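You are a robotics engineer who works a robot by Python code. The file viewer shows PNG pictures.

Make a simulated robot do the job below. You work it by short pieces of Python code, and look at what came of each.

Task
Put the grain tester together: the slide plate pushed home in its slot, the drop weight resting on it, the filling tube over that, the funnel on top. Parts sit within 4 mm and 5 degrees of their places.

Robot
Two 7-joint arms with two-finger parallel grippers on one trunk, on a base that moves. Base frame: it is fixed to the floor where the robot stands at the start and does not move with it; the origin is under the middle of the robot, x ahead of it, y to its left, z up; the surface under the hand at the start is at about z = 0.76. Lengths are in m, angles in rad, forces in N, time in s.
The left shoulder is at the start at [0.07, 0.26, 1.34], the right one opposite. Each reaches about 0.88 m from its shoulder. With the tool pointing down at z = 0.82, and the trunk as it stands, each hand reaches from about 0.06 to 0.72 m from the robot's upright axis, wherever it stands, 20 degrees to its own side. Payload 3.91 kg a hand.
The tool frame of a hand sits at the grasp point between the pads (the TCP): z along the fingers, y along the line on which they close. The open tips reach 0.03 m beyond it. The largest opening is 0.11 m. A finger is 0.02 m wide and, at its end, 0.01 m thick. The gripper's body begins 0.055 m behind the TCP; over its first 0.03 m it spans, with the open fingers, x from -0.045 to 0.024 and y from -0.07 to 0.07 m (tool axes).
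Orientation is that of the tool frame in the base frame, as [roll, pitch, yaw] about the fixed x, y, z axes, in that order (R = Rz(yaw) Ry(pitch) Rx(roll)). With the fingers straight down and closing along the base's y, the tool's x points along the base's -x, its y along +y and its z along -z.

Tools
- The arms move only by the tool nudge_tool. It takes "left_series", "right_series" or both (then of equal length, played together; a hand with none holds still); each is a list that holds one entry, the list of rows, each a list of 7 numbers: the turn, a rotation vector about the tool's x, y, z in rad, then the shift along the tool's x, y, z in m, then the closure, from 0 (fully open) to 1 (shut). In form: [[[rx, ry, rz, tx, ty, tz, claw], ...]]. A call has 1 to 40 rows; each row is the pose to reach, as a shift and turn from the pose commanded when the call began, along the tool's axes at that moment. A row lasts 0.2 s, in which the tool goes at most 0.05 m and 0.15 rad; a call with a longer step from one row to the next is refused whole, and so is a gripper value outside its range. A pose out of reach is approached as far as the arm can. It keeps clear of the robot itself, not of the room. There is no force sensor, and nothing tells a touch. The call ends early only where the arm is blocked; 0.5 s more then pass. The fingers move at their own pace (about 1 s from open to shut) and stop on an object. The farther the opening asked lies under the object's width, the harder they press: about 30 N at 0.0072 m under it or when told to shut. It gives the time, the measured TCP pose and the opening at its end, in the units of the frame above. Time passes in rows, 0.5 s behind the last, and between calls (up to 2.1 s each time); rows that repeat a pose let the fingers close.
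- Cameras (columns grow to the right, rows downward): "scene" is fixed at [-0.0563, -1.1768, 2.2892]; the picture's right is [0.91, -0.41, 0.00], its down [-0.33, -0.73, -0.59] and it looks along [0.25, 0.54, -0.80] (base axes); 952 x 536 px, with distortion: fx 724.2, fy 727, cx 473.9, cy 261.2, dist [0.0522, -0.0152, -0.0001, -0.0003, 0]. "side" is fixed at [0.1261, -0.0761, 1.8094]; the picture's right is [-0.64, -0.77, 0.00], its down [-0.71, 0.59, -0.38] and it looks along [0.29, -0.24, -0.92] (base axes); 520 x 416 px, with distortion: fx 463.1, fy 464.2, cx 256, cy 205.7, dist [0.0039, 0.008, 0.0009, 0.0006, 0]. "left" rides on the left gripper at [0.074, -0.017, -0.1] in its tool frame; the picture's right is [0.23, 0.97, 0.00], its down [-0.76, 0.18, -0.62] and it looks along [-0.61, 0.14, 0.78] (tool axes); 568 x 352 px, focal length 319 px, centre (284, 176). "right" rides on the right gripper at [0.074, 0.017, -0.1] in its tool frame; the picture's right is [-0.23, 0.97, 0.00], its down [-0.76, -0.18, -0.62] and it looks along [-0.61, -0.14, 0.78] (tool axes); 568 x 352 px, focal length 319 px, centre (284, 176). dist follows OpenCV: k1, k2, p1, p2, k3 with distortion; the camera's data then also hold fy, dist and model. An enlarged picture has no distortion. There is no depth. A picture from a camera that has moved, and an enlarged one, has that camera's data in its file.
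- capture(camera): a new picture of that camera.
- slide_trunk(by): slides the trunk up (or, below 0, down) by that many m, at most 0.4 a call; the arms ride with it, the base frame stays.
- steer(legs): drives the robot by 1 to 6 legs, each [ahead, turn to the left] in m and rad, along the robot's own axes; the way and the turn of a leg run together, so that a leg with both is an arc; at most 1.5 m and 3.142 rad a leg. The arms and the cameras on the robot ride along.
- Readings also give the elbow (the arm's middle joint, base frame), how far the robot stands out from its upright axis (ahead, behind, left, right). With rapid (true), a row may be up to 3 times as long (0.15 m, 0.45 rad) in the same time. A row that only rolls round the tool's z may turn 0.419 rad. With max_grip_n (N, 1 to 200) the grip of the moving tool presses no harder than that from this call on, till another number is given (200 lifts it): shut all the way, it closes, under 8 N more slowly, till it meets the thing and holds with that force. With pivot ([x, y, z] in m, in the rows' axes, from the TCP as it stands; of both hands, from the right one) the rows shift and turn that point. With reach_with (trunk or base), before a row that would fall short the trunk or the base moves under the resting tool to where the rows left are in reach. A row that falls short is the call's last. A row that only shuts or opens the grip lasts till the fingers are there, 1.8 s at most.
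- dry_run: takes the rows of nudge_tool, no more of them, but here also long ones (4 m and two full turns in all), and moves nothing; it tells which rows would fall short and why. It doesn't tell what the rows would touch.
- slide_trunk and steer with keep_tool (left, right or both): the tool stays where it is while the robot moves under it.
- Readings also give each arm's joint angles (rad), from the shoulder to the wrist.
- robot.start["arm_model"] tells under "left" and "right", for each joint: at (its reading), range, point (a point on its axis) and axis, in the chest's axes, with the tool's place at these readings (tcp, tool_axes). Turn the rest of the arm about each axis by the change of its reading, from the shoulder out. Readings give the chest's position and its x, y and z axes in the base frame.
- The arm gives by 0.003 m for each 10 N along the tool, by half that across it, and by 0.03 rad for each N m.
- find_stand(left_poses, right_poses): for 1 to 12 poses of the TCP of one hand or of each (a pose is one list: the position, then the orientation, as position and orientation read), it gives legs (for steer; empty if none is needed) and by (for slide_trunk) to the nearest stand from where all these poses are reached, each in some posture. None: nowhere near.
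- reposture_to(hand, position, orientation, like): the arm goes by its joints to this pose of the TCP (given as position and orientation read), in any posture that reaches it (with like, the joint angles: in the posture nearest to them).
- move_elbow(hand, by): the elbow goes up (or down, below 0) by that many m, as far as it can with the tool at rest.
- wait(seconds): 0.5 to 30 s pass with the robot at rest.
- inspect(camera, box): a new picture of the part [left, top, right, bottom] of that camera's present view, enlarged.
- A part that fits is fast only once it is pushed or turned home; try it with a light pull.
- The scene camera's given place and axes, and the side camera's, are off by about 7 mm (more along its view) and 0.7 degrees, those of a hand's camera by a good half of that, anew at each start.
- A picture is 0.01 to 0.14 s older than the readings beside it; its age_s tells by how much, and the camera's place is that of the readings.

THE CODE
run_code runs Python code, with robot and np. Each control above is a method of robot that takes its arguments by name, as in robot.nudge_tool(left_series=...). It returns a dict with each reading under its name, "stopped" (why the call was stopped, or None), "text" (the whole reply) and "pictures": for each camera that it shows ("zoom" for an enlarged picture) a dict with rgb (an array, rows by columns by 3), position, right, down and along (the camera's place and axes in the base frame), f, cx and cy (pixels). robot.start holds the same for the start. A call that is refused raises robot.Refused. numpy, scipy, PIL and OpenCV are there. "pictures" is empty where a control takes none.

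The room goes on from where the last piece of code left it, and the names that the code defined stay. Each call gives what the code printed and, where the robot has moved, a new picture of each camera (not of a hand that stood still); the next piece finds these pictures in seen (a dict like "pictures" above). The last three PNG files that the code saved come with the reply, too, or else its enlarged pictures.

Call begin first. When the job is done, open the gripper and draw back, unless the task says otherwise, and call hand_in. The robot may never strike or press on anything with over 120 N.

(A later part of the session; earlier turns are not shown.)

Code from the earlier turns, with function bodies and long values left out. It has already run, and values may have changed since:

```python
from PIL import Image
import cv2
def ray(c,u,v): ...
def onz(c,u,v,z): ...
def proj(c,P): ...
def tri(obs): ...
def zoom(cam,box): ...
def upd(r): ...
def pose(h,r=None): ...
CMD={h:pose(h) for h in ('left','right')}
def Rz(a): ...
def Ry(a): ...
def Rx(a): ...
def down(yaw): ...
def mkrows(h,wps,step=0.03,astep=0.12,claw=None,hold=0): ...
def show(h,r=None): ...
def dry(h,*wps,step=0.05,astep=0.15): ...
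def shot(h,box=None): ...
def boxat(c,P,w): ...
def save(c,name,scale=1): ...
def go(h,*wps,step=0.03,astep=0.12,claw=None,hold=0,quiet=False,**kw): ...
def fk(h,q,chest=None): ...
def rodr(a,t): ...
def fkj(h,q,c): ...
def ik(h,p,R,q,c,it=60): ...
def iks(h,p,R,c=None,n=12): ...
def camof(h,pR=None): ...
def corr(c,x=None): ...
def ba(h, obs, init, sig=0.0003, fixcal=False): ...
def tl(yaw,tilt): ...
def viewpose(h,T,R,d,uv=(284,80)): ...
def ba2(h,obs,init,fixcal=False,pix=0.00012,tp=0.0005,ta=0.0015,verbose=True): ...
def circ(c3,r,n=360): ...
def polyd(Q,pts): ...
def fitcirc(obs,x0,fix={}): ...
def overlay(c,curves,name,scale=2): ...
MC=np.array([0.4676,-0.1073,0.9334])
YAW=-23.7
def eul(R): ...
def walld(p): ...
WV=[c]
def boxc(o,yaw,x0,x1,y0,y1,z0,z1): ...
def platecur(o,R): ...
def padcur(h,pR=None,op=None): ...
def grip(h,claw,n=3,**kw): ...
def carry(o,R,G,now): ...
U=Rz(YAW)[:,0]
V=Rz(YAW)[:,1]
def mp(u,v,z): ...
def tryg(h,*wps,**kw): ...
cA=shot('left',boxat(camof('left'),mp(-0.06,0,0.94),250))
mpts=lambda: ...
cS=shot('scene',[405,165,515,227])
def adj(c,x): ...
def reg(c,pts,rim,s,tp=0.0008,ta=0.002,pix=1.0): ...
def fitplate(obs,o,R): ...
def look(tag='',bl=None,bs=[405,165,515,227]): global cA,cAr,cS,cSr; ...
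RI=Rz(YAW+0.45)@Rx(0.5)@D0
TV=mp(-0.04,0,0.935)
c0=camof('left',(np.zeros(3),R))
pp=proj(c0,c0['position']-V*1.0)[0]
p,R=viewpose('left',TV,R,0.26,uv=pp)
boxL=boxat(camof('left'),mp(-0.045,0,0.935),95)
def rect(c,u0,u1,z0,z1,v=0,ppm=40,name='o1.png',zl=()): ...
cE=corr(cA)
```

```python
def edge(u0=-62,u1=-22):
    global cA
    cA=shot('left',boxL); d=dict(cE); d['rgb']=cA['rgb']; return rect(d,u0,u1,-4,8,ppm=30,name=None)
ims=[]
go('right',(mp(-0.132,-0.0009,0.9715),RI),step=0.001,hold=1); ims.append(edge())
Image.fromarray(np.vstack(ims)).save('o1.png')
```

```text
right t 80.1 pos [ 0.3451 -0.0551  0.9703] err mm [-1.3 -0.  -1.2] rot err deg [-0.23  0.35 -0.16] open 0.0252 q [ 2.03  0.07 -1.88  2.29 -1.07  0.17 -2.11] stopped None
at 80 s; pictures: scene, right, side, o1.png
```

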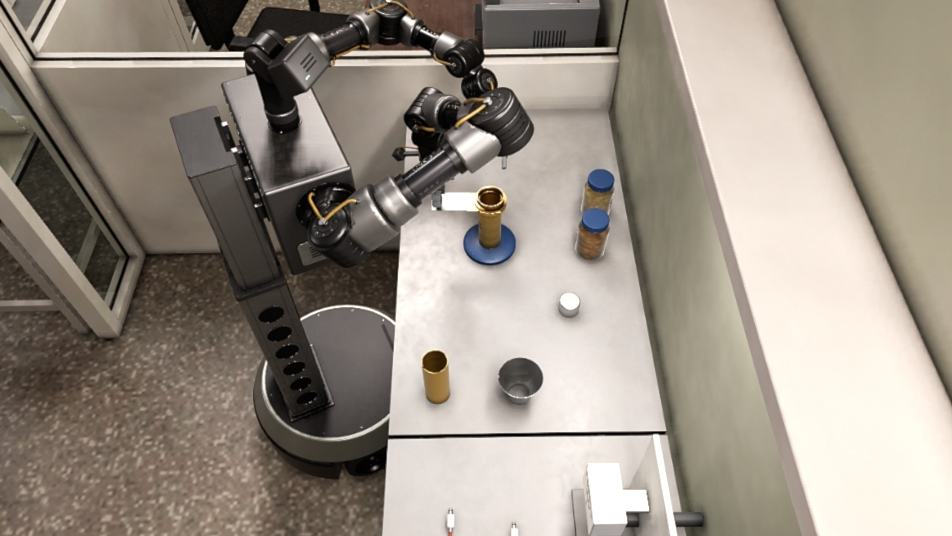

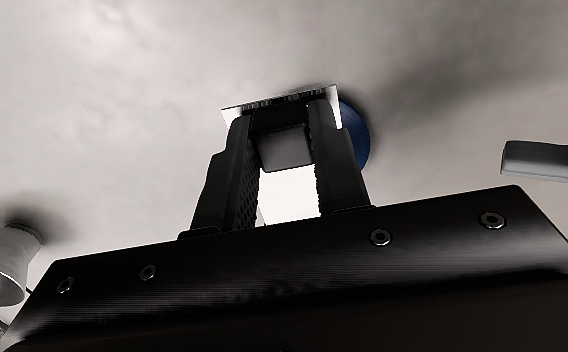

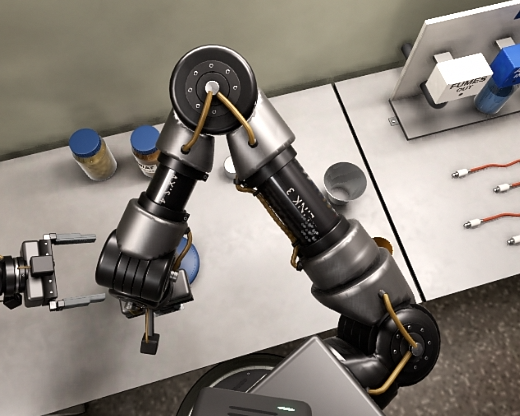

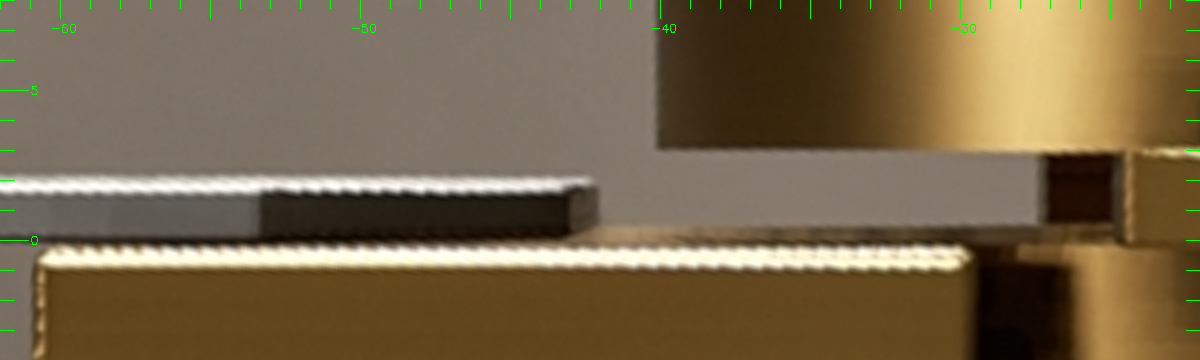

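```python
ims=[]
go('right',(mp(-0.1315,-0.0009,0.9719),RI),hold=1); ims.append(edge())
go('right',(mp(-0.1285,-0.0009,0.9719),RI),step=0.001,hold=1); ims.append(edge())
Image.fromarray(np.vstack(ims)).save('o1.png')
```

```text
right t 80.6 pos [ 0.3465 -0.0548  0.9705] err mm [-0.3  0.5 -1.4] rot err deg [-0.21  0.4  -0.16] open 0.0252 q [ 2.03  0.08 -1.88  2.29 -1.07  0.18 -2.11] stopped None
right t 81.7 pos [ 0.3504 -0.057   0.9705] err mm [ 0.8 -0.5 -1.4] rot err deg [-0.16  0.38 -0.27] open 0.0252 q [ 2.03  0.08 -1.88  2.29 -1.07  0.18 -2.13] stopped None
at 82 s; pictures: scene, right, side, o1.png
```

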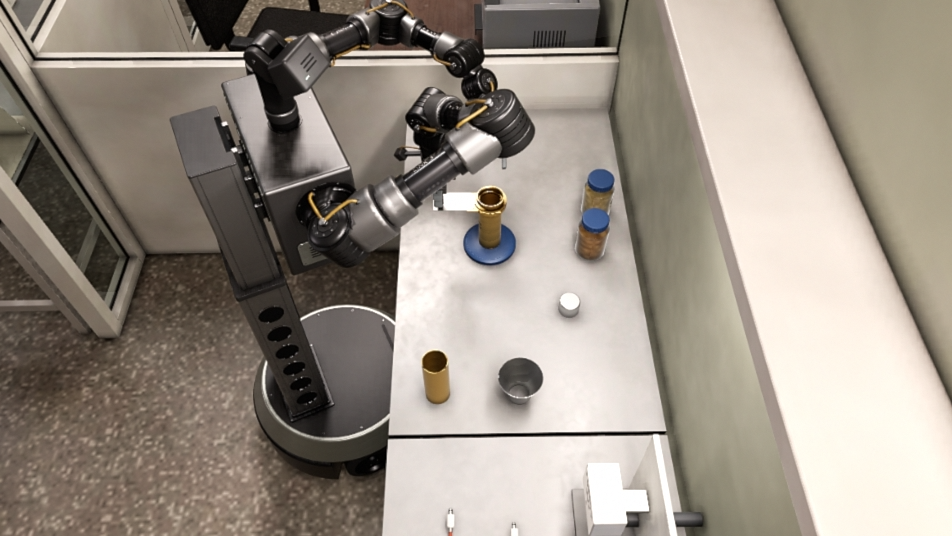

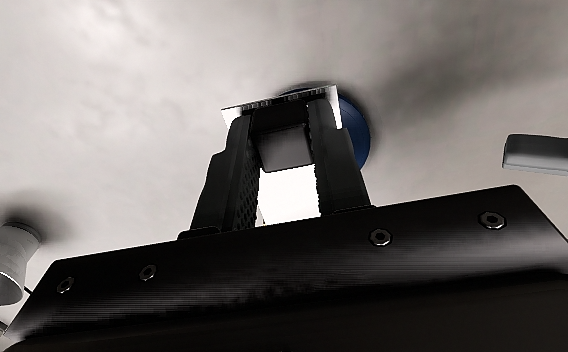

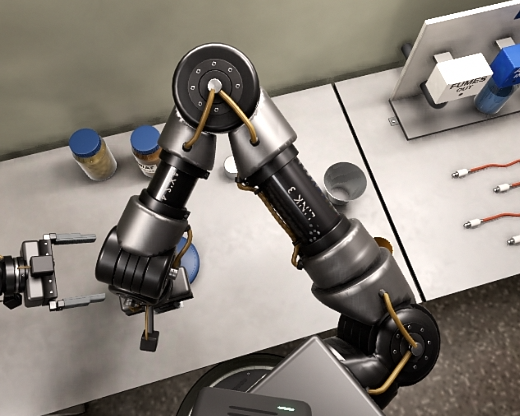

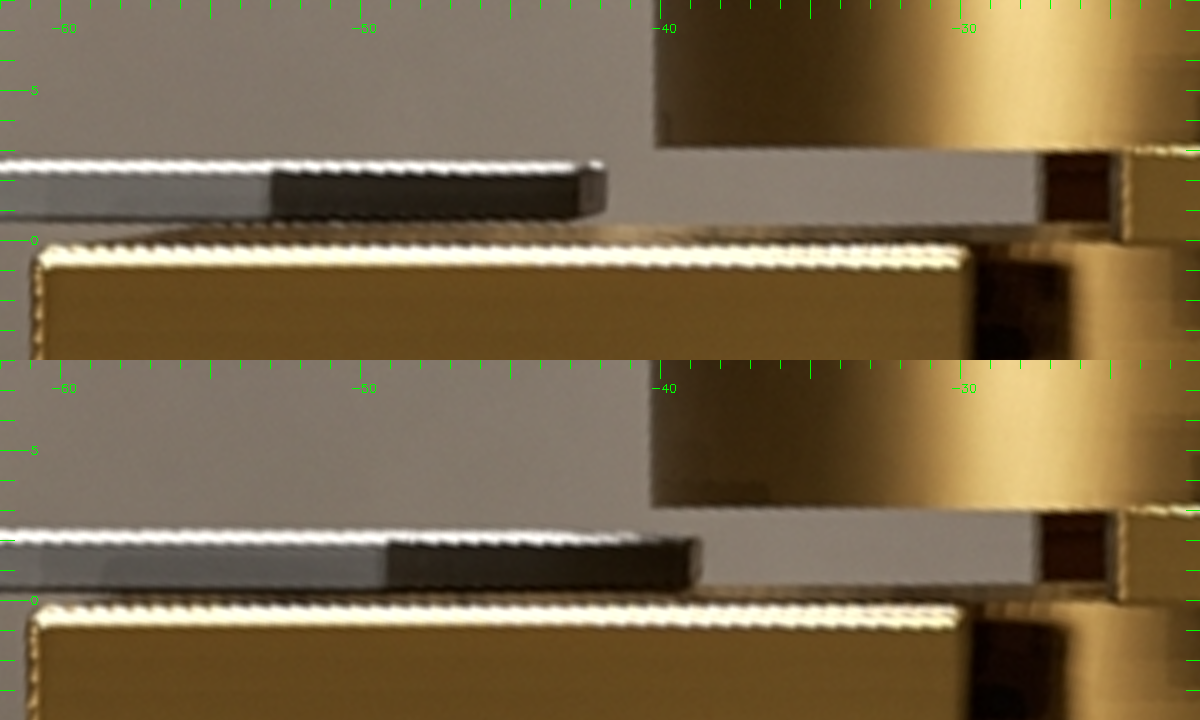

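```python
BS=[405,165,515,227]
REF=cS['rgb'].copy()
def gray(a): return cv2.GaussianBlur(cv2.cvtColor(np.ascontiguousarray(a).astype(np.uint8),cv2.COLOR_RGB2GRAY).astype(np.float32),(0,0),1)
def mshift():
    global cS
    cS=shot('scene',BS)
    a=gray(REF)[170:260,800:900]; b=gray(cS['rgb'])[150:280,770:930]
    a=gray(REF)[330:450,700:890]; b=gray(cS['rgb'])[310:470,670:920]
    m=cv2.matchTemplate(b,a,cv2.TM_CCOEFF_NORMED); y,x=np.unravel_index(m.argmax(),m.shape)
    sub=lambda l,c,r:0.5*(l-r)/(l-2*c+r)
    try: dx=x-30+sub(*m[y,x-1:x+2]); dy=y-20+sub(*m[y-1:y+2,x])
    except Exception: dx,dy=x-30,y-20
    return np.array([dx,dy])*0.28,m.max()
print(mshift())
def slide(us,v,z,R,lim=0.35):
    for u_ in us:
        r=go('right',(mp(u_,v,z),R),step=0.0015,hold=0,quiet=True)
        s,q=mshift(); e=Rz(-YAW)@(pose('right')[0]-CMD['right'][0])*1e3
        print('u %.4f'%u_,'err',np.round(e,1),'measure shift mm',np.round(s,2),round(float(q),3))
        if np.linalg.norm(s)>lim: print('STOP'); return False
    return True
ok=slide(np.arange(-0.126,-0.104,0.003),-0.0009,0.9721,RI)
Image.fromarray(edge()).save('o1.png'); save(cS,'o2.png')
```

```text
(array([-0.0021,  0.0001]), np.float32(0.9999433))
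u -0.1260 err [ 1.7 -1.5 -0.8] measure shift mm [-0.  0.] 1.0
u -0.1230 err [ 0.8 -0.6 -0.7] measure shift mm [-0.  0.] 1.0
u -0.1200 err [ 1.6 -0.1 -1. ] measure shift mm [-0.01  0.  ] 0.999
u -0.1170 err [ 0.2  1.  -0.2] measure shift mm [-0.  0.] 0.999
u -0.1140 err [ 2.7  0.7 -1.8] measure shift mm [-0.01  0.  ] 0.998
u -0.1110 err [ 0.3  0.6 -1.8] measure shift mm [-0.    0.01] 0.998
u -0.1080 err [ 2.6 -0.7 -0.1] measure shift mm [-0.01  0.01] 0.997
u -0.1050 err [ 1.3  0.1 -0.8] measure shift mm [-0.01  0.01] 0.996
at 89 s; pictures: scene, right, side, o1.png, o2.png
```

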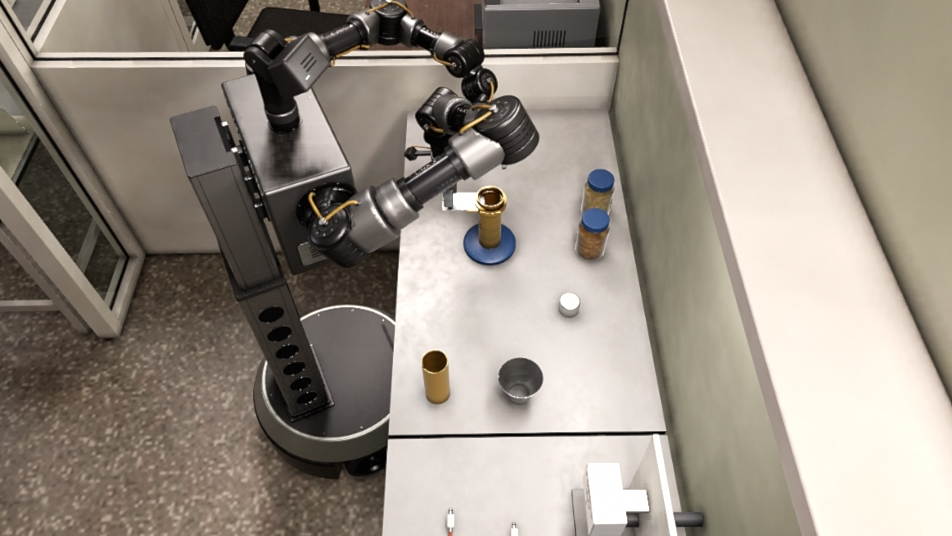

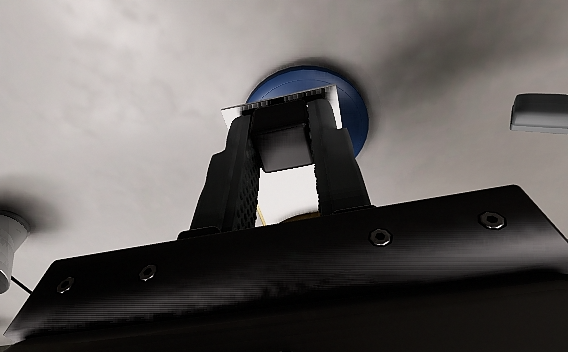

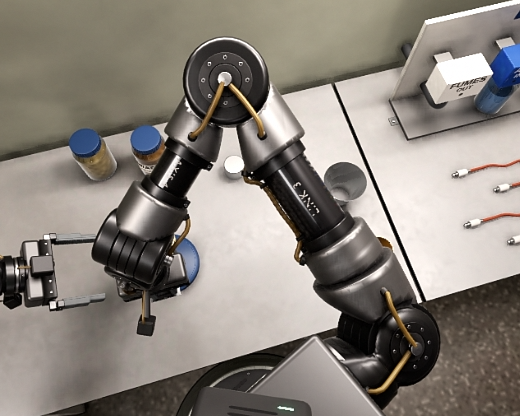

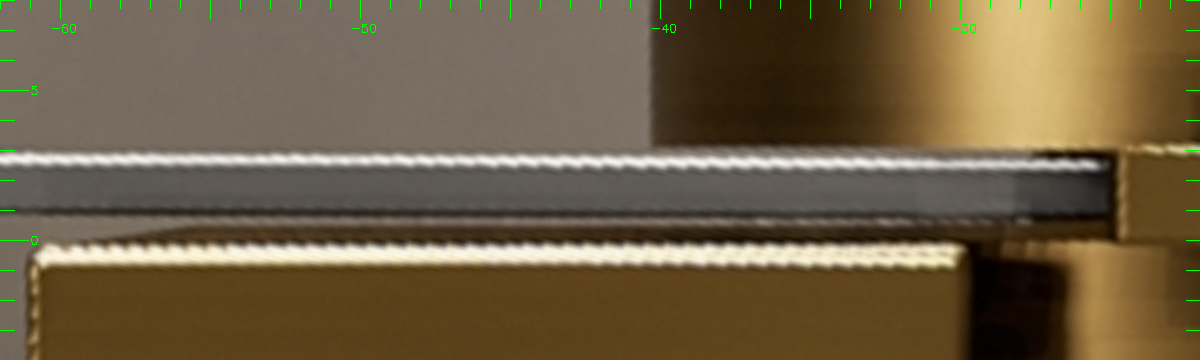

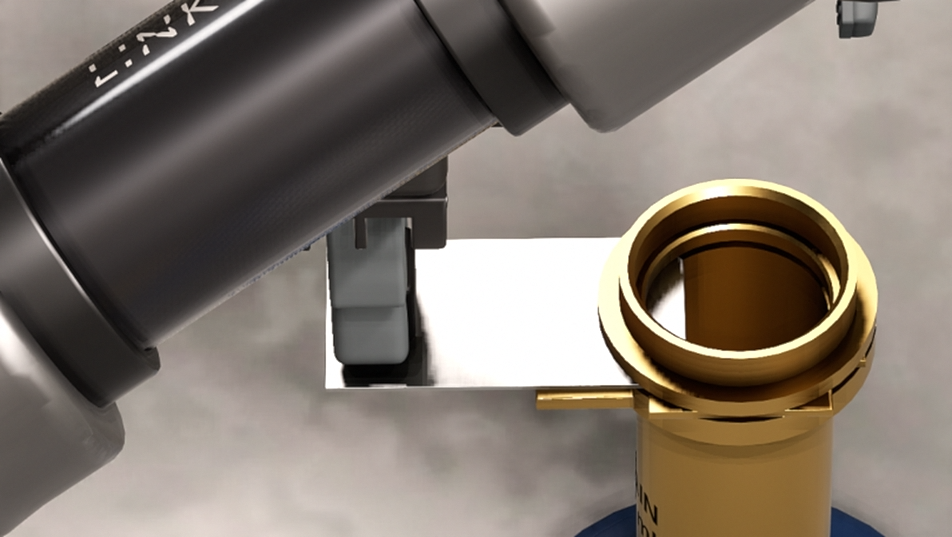

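```python
ok=slide(np.arange(-0.101,-0.0765,0.004),-0.0009,0.9719,RI)
Image.fromarray(edge()).save('o1.png'); save(cS,'o2.png')
cW=shot('left',boxat(camof('left'),mp(-0.02,0,0.935),200)); rect(corr(cW),-75,50,-15,35,ppm=10,name='o3.png')
```

```text
u -0.1010 err [ 0.2 -0.2  0.5] measure shift mm [0.04 0.01] 0.995
u -0.0970 err [ 0.2  1.  -0.6] measure shift mm [ 0.18 -0.05] 0.934
u -0.0930 err [-0.5  1.1 -0.8] measure shift mm [ 0.2  -0.06] 0.85
u -0.0890 err [ 0.5 -0.3 -1.6] measure shift mm [ 0.21 -0.08] 0.799
u -0.0850 err [-0.4  1.1 -0.4] measure shift mm [ 0.21 -0.1 ] 0.728
u -0.0810 err [ 0.   1.1 -1.2] measure shift mm [ 0.54 -0.2 ] 0.673
STOP
at 94 s; pictures: scene, right, side, o1.png, o2.png, o3.png
```

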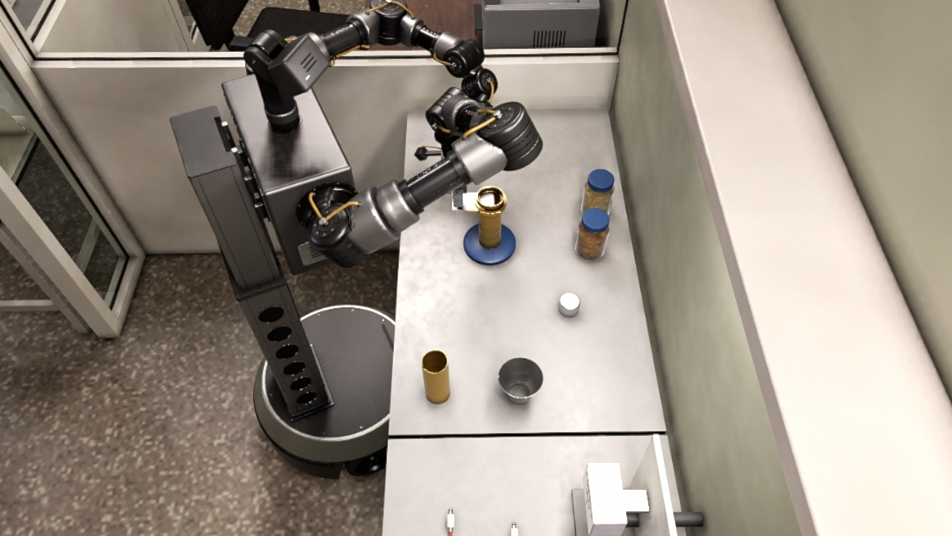

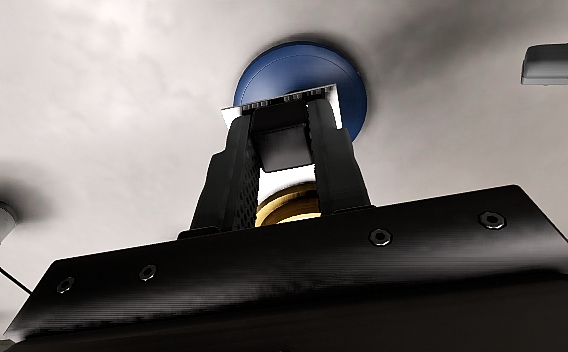

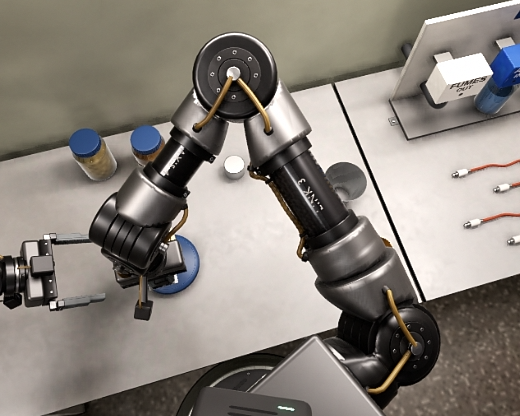

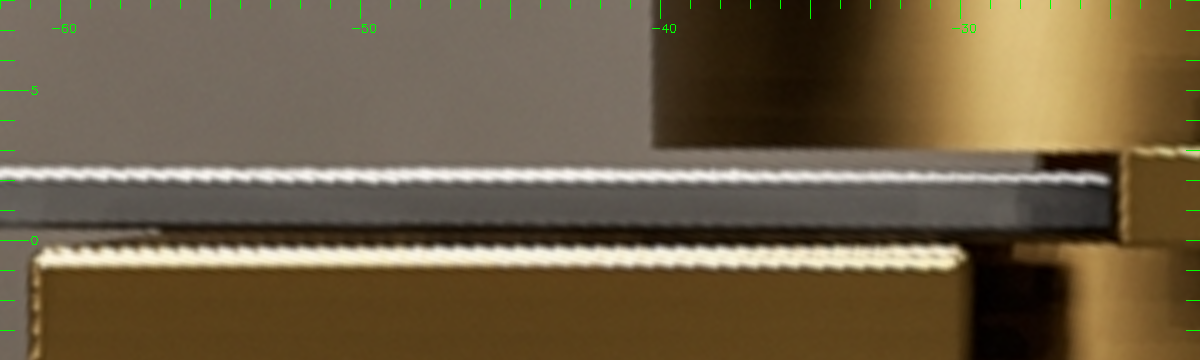

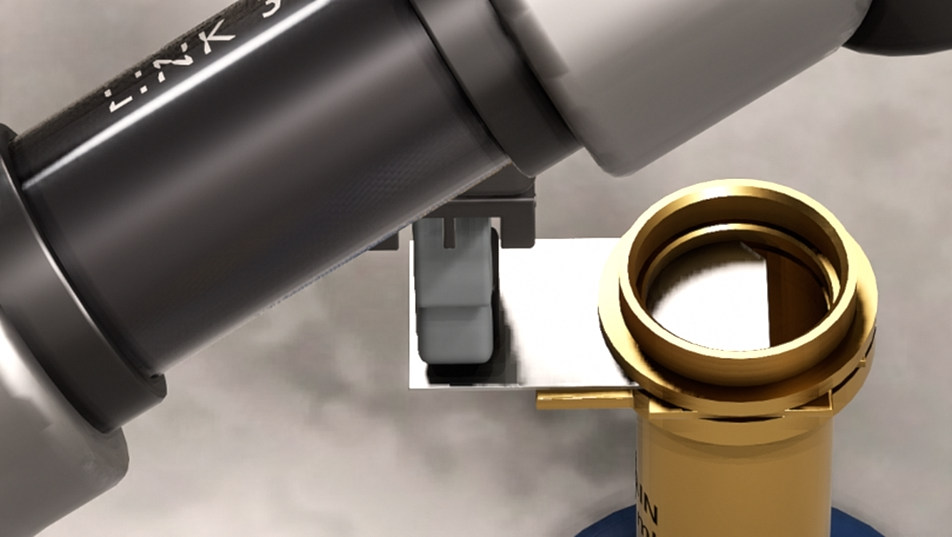

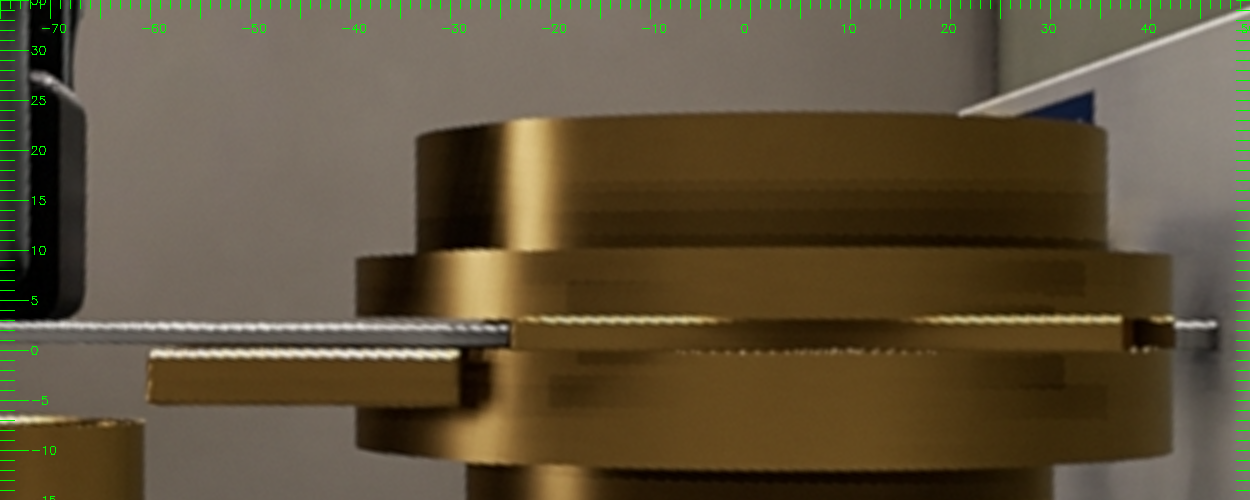

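```python
def mshift():
    global cS
    cS=shot('scene',BS)
    a=gray(REF)[365:450,740:890]; b=gray(cS['rgb'])[345:470,710:920]
    m=cv2.matchTemplate(b,a,cv2.TM_CCOEFF_NORMED); y,x=np.unravel_index(m.argmax(),m.shape)
    sub=lambda l,c,r:0.5*(l-r)/(l-2*c+r)
    try: dx=x-30+sub(*m[y,x-1:x+2]); dy=y-20+sub(*m[y-1:y+2,x])
    except Exception: dx,dy=x-30,y-20
    return np.array([dx,dy])*0.28,m.max()
print(mshift())
ok=slide(np.arange(-0.078,-0.0615,0.002),-0.0009,0.9721,RI,lim=0.25)
Image.fromarray(edge()).save('o1.png'); save(cS,'o2.png')
cW=shot('left',boxat(camof('left'),mp(-0.02,0,0.935),200)); rect(corr(cW),-75,50,-15,35,ppm=10,name='o3.png')
```

```text
(array([-0.0038,  0.0078]), np.float32(0.999093))
u -0.0780 err [ 1.3  1.5 -0.7] measure shift mm [-0.    0.01] 0.999
u -0.0760 err [2.5 1.4 0.4] measure shift mm [-0.01  0.01] 0.999
u -0.0740 err [2.4 0.9 0.3] measure shift mm [-0.    0.01] 0.999
u -0.0720 err [ 1.4  0.9 -0.3] measure shift mm [-0.01  0.01] 0.999
u -0.0700 err [ 2.6  0.2 -0.9] measure shift mm [-0.    0.01] 0.999
u -0.0680 err [ 0.4  0.3 -1.6] measure shift mm [-0.01  0.01] 0.999
u -0.0660 err [ 0.1  1.2 -1.2] measure shift mm [-0.01  0.  ] 0.999
u -0.0640 err [ 1.5  0.8 -0.1] measure shift mm [-0.01  0.01] 0.999
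u -0.0620 err [ 1.5  0.7 -2.3] measure shift mm [-0.01  0.01] 0.999
at 100 s; pictures: scene, right, side, o1.png, o2.png, o3.png
```

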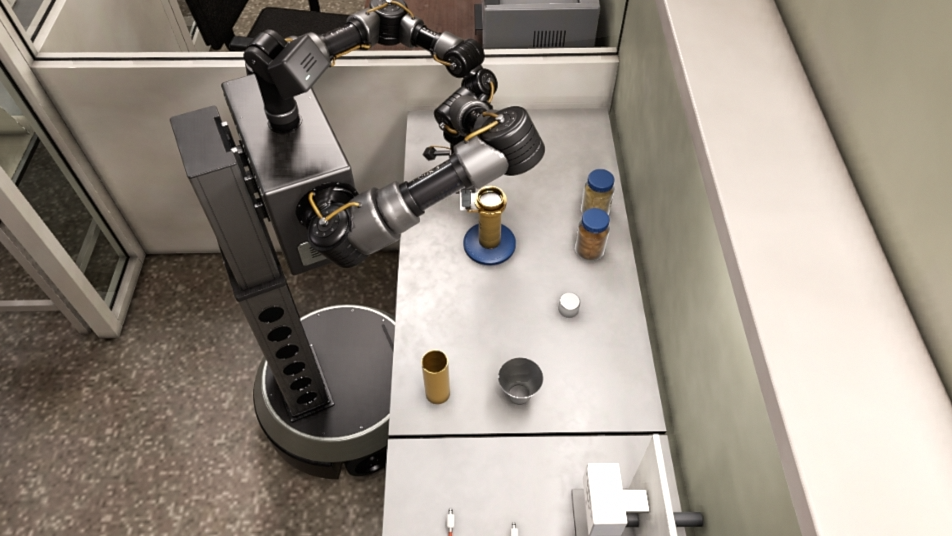

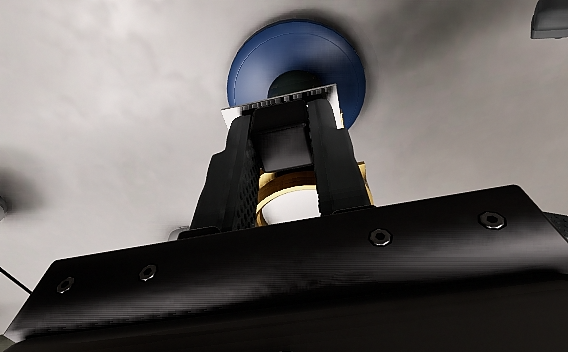

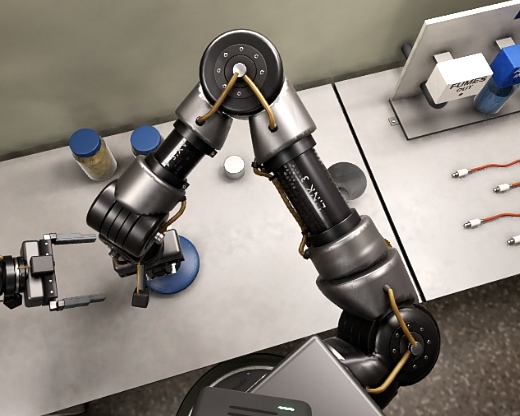

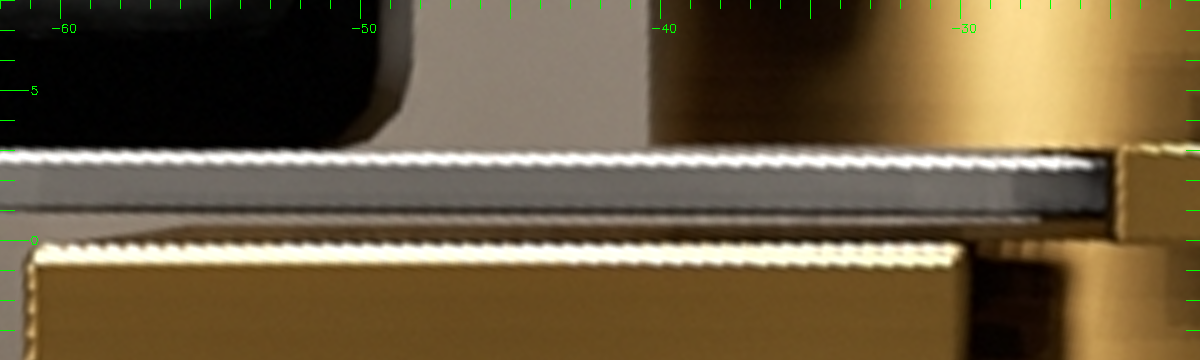

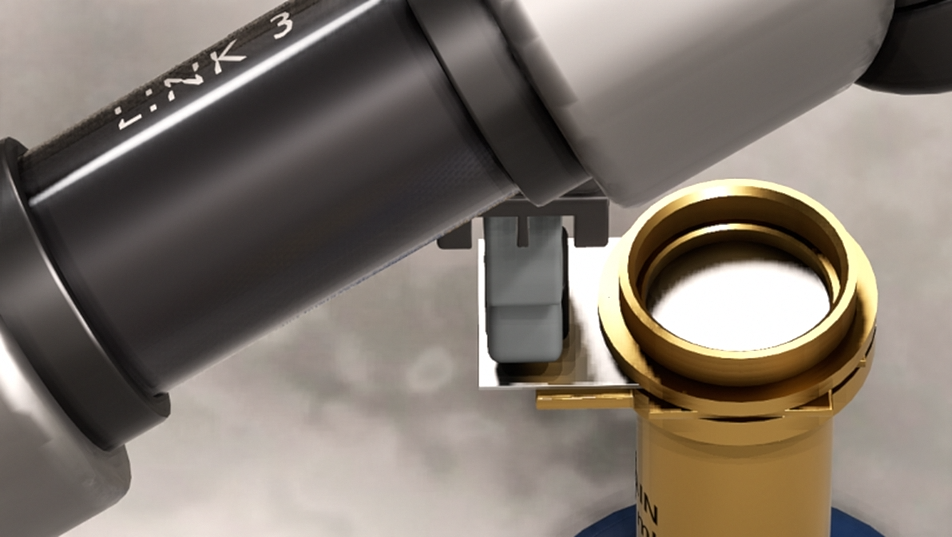

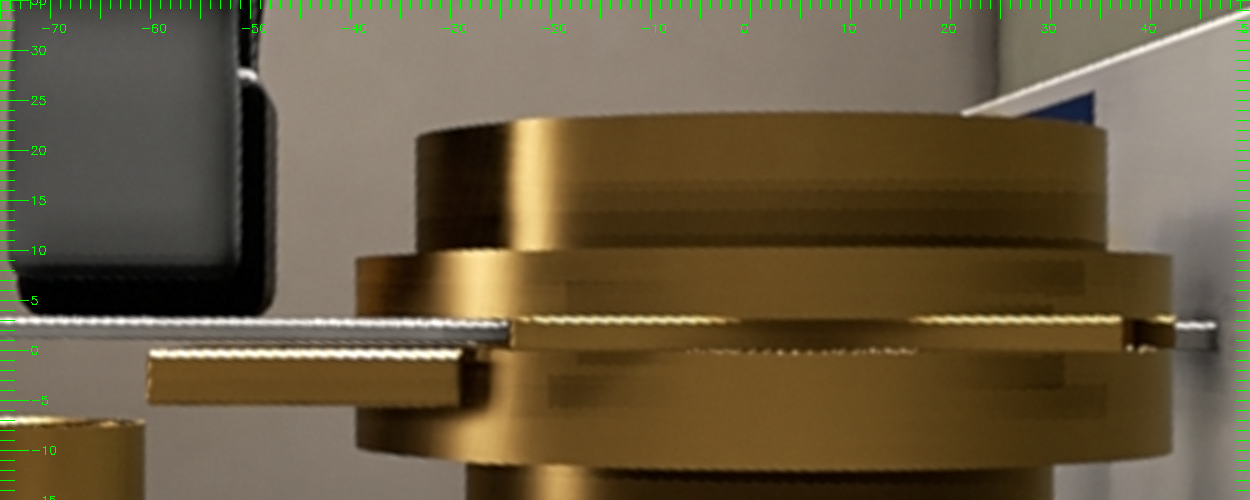

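```python
def rear():
    g=gray(cS['rgb'])[368:380,440:535].mean(0); d=np.diff(g); i=d.argmax()
    return 440+i+0.5+0.5*(d[i-1]-d[i+1])/(d[i-1]-2*d[i]+d[i+1])
print(rear()); prev=rear()
for u_ in np.arange(-0.0613,-0.0540,0.0007):
    ok=slide([u_],-0.0009,0.9719,RI,lim=0.15); x=rear(); print('   rear px %.1f  step mm %.2f'%(x,(x-prev)*0.285)); prev=x
    if not ok: break
Image.fromarray(edge()).save('o1.png'); save(cS,'o2.png')
```

```text
478.50815327558666
u -0.0613 err [ 1.   0.6 -2.2] measure shift mm [-0.01  0.01] 0.999
   rear px 479.5  step mm 0.28
u -0.0606 err [2.  0.7 0.1] measure shift mm [-0.01  0.01] 0.999
   rear px 483.3  step mm 1.10
u -0.0599 err [1.4 0.8 0. ] measure shift mm [-0.01  0.01] 0.999
   rear px 483.5  step mm 0.05
u -0.0592 err [ 0.8  0.9 -0.7] measure shift mm [-0.01  0.01] 0.999
   rear px 487.6  step mm 1.16
u -0.0585 err [ 1.1  1.3 -1. ] measure shift mm [-0.01  0.  ] 0.998
   rear px 489.9  step mm 0.66
u -0.0578 err [ 0.3  1.2 -1.4] measure shift mm [-0.01  0.  ] 0.998
   rear px 489.8  step mm -0.00
u -0.0571 err [-0.3  1.3 -1.4] measure shift mm [-0.01  0.  ] 0.999
   rear px 489.8  step mm -0.00
u -0.0564 err [-1.   1.3 -1.2] measure shift mm [-0.01  0.  ] 0.998
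   rear px 489.8  step mm -0.00
u -0.0557 err [-1.6  1.3 -1. ] measure shift mm [-0.  0.] 0.998
   rear px 490.1  step mm 0.09
u -0.0550 err [-2.2  1.3 -1. ] measure shift mm [0. 0.] 0.998
   rear px 490.2  step mm 0.03
u -0.0543 err [-3.2  0.5  0.5] measure shift mm [ 0.15 -0.06] 0.994
STOP
   rear px 490.5  step mm 0.07
at 105 s; pictures: scene, right, side, o1.png, o2.png
```

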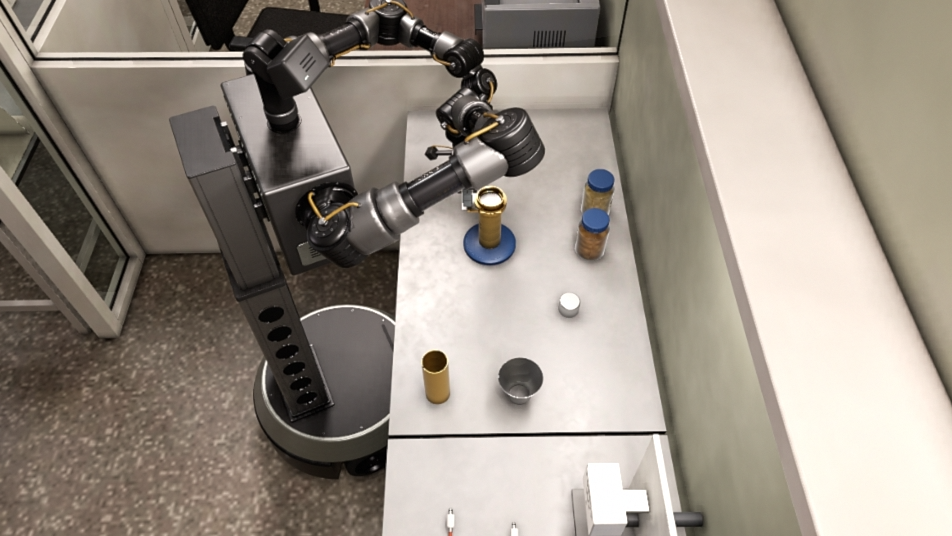

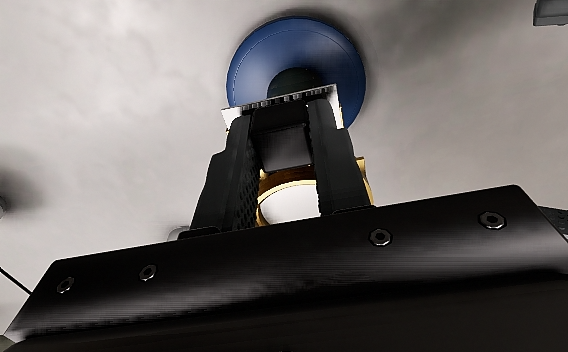

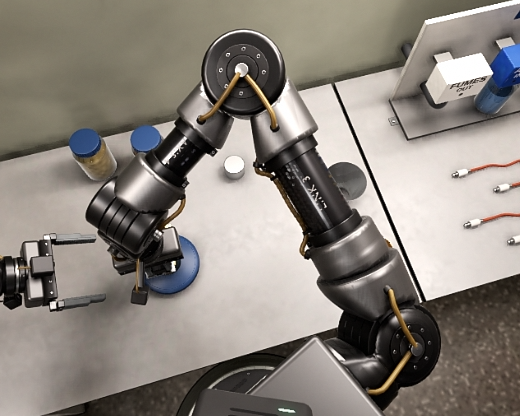

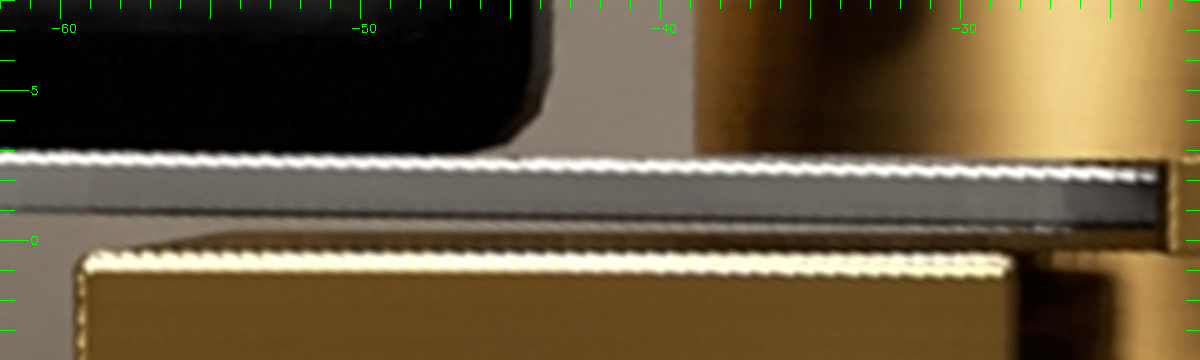

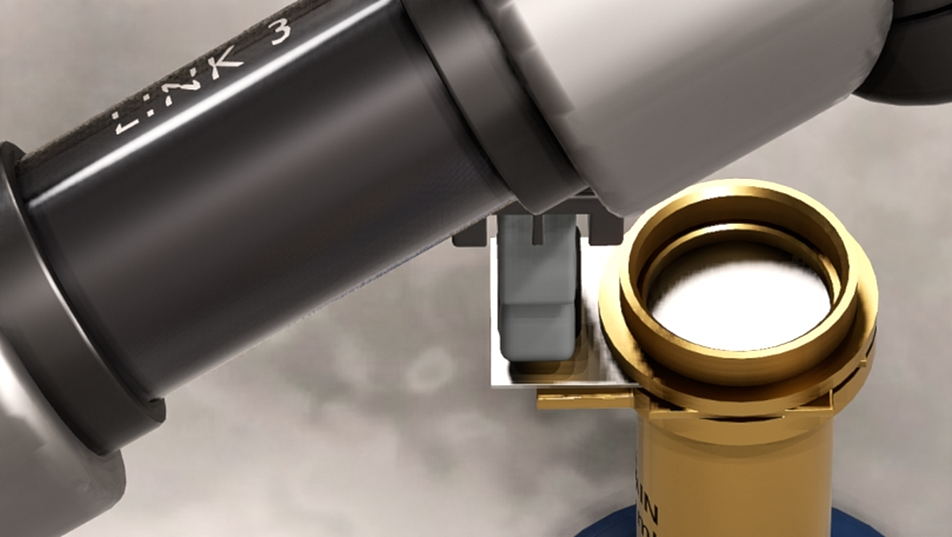

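```python
go('right',(mp(-0.0578,-0.0009,0.9718),RI),step=0.0008,hold=2); print(mshift(),rear())
grip('right',0.6,3); print(mshift(),rear())
go('right',(mp(-0.058,-0.0009,1.02),RI),step=0.01,hold=1); print(mshift(),rear())
save(cS,'o2.png')
cW=shot('left',boxat(camof('left'),mp(-0.02,0,0.935),200)); rect(corr(cW),-75,50,-15,35,ppm=10,name='o3.png')
```

```text
right t 106.5 pos [ 0.4145 -0.084   0.9707] err mm [ 0.2  0.9 -1.1] rot err deg [-0.13  0.43 -0.22] open 0.0252 q [ 2.01  0.2  -1.95  2.12 -1.1   0.23 -2.4 ] stopped None
(array([0.0002, 0.0055]), np.float32(0.99833566)) 489.83609816432
right t 107.5 pos [ 0.4165 -0.086   0.9704] err mm [ 2.2 -1.1 -1.4] rot err deg [-0.42  0.06 -0.33] open 0.044 q [ 2.01  0.19 -1.95  2.13 -1.1   0.22 -2.4 ] stopped None
(array([-0.0018,  0.0084]), np.float32(0.99863935)) 489.85268199443817
right t 109.0 pos [ 0.4162 -0.0835  1.0192] err mm [ 2.1  1.3 -0.8] rot err deg [-0.27  0.12 -0.33] open 0.044 q [ 2.12  0.21 -1.9   2.12 -1.11  0.35 -2.4 ] stopped None
(array([0.0013, 0.0108]), np.float32(0.99902844)) 489.8272315263748
at 109 s; pictures: scene, right, side, o2.png, o3.png
```

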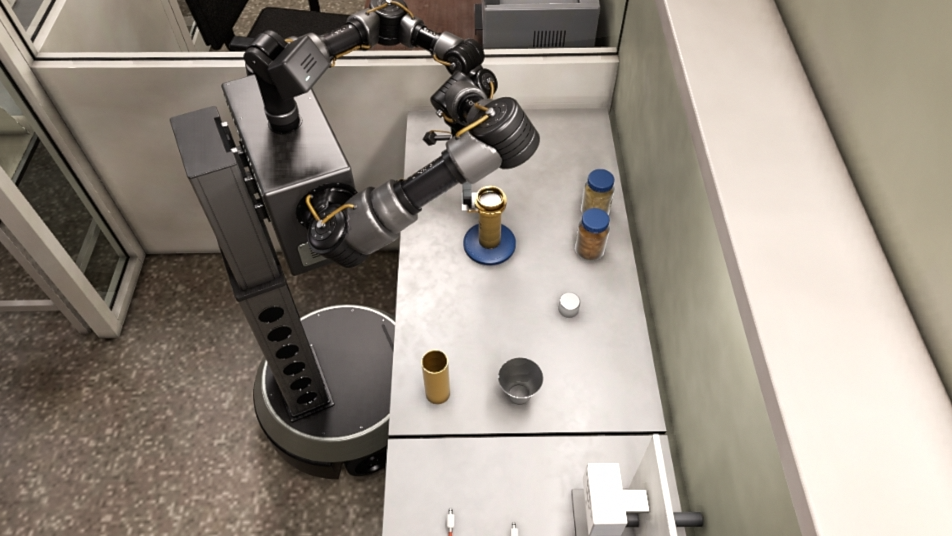

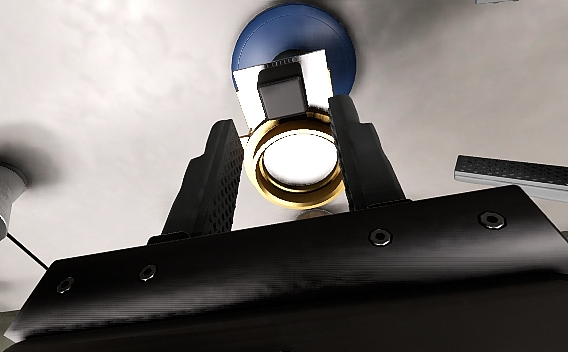

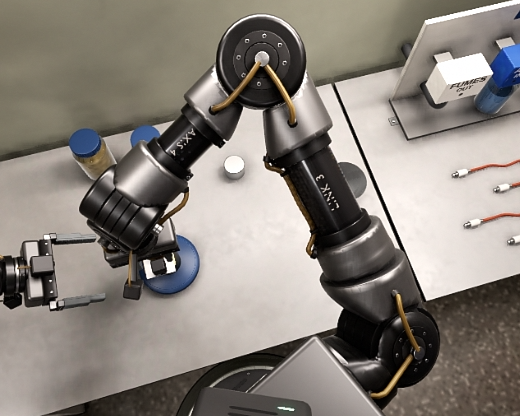

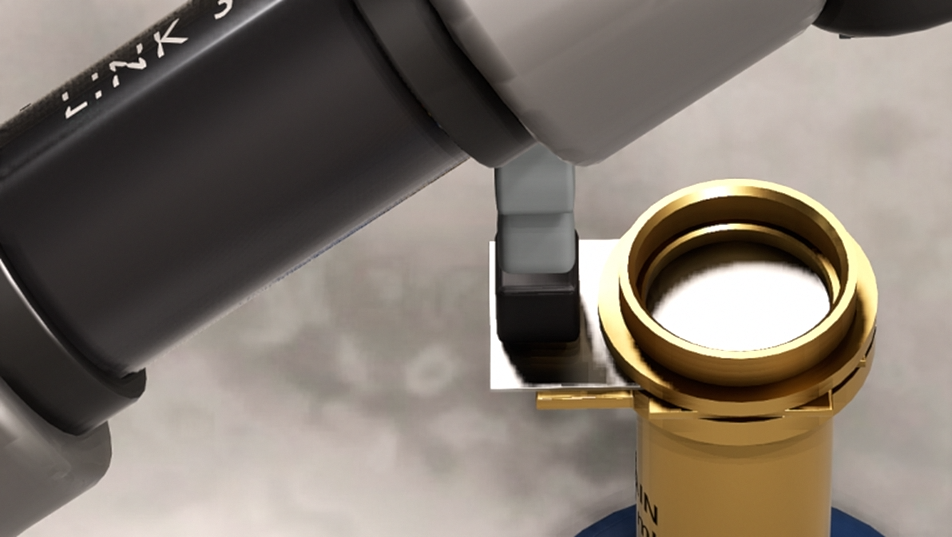

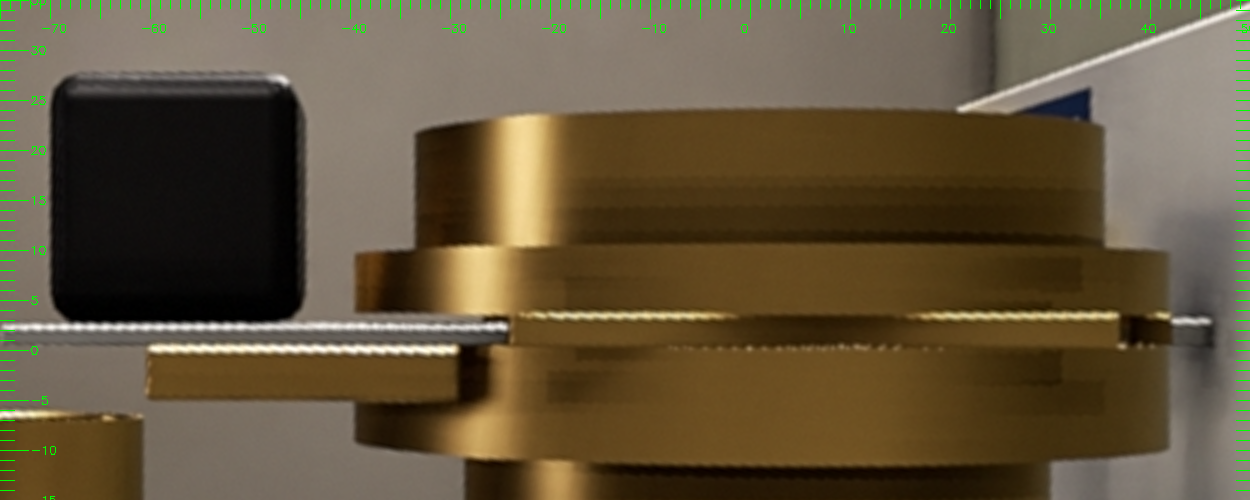

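```python
go('right',(mp(-0.058,0,1.05),down(YAW)),claw=0.0,step=0.015)
c=shot('right',boxat(camof('right'),mp(-0.02,0,0.94),230)); RM=[c]
p,R=CMD['left']
go('left',(p+U*0.068+V*0.01,R),step=0.02,hold=2)
cW=shot('left',boxat(camof('left'),mp(0.03,0.02,0.935),95)); rect(corr(cW),10,45,-6,10,v=20,ppm=30,name='o1.png')
tryg('right',([0.47,-0.24,1.03],down(250)))
tryg('right',([0.555,-0.375,0.93],down(156.3)),hold=2)
W0=np.array([0.569,-0.377,0.785])
c=shot('right',boxat(camof('right'),W0,150)); WV.append(c); save(c,'o2.png',2); save(WV[0],'o3.png',2)
```

```text
right t 110.0 pos [ 0.4162 -0.0817  1.0492] err mm [ 1.7  2.3 -0.8] rot err deg [-0.24  0.11  0.29] open 0.11 q [ 2.18  0.22 -1.87  2.1  -1.14  0.44 -2.42] stopped None
left t 111.4 pos [0.5719 0.0084 0.9498] err mm [ 4.  -0.7  1.8] rot err deg [ 0.01 -0.15 -0.07] open 0.1101 q [ 1.49  0.32 -1.71  1.2  -0.74  0.88  0.78] stopped None
right t 114.4 pos [ 0.4703 -0.2412  1.0293] err mm [ 0.3 -1.2 -0.7] rot err deg [-0.11  0.2  -0.21] open 0.11 q [ 2.16  0.57 -2.04  2.05 -1.23  0.38 -1.37] stopped None
right t 117.9 pos [ 0.5562 -0.3743  0.9284] err mm [ 1.2  0.7 -1.6] rot err deg [-0.05  0.4  -0.31] open 0.11 q [ 1.89  0.72 -2.12  1.58 -1.24  0.24 -0.32] stopped None
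at 118 s; pictures: scene, right, left, side, o1.png, o2.png, o3.png
```

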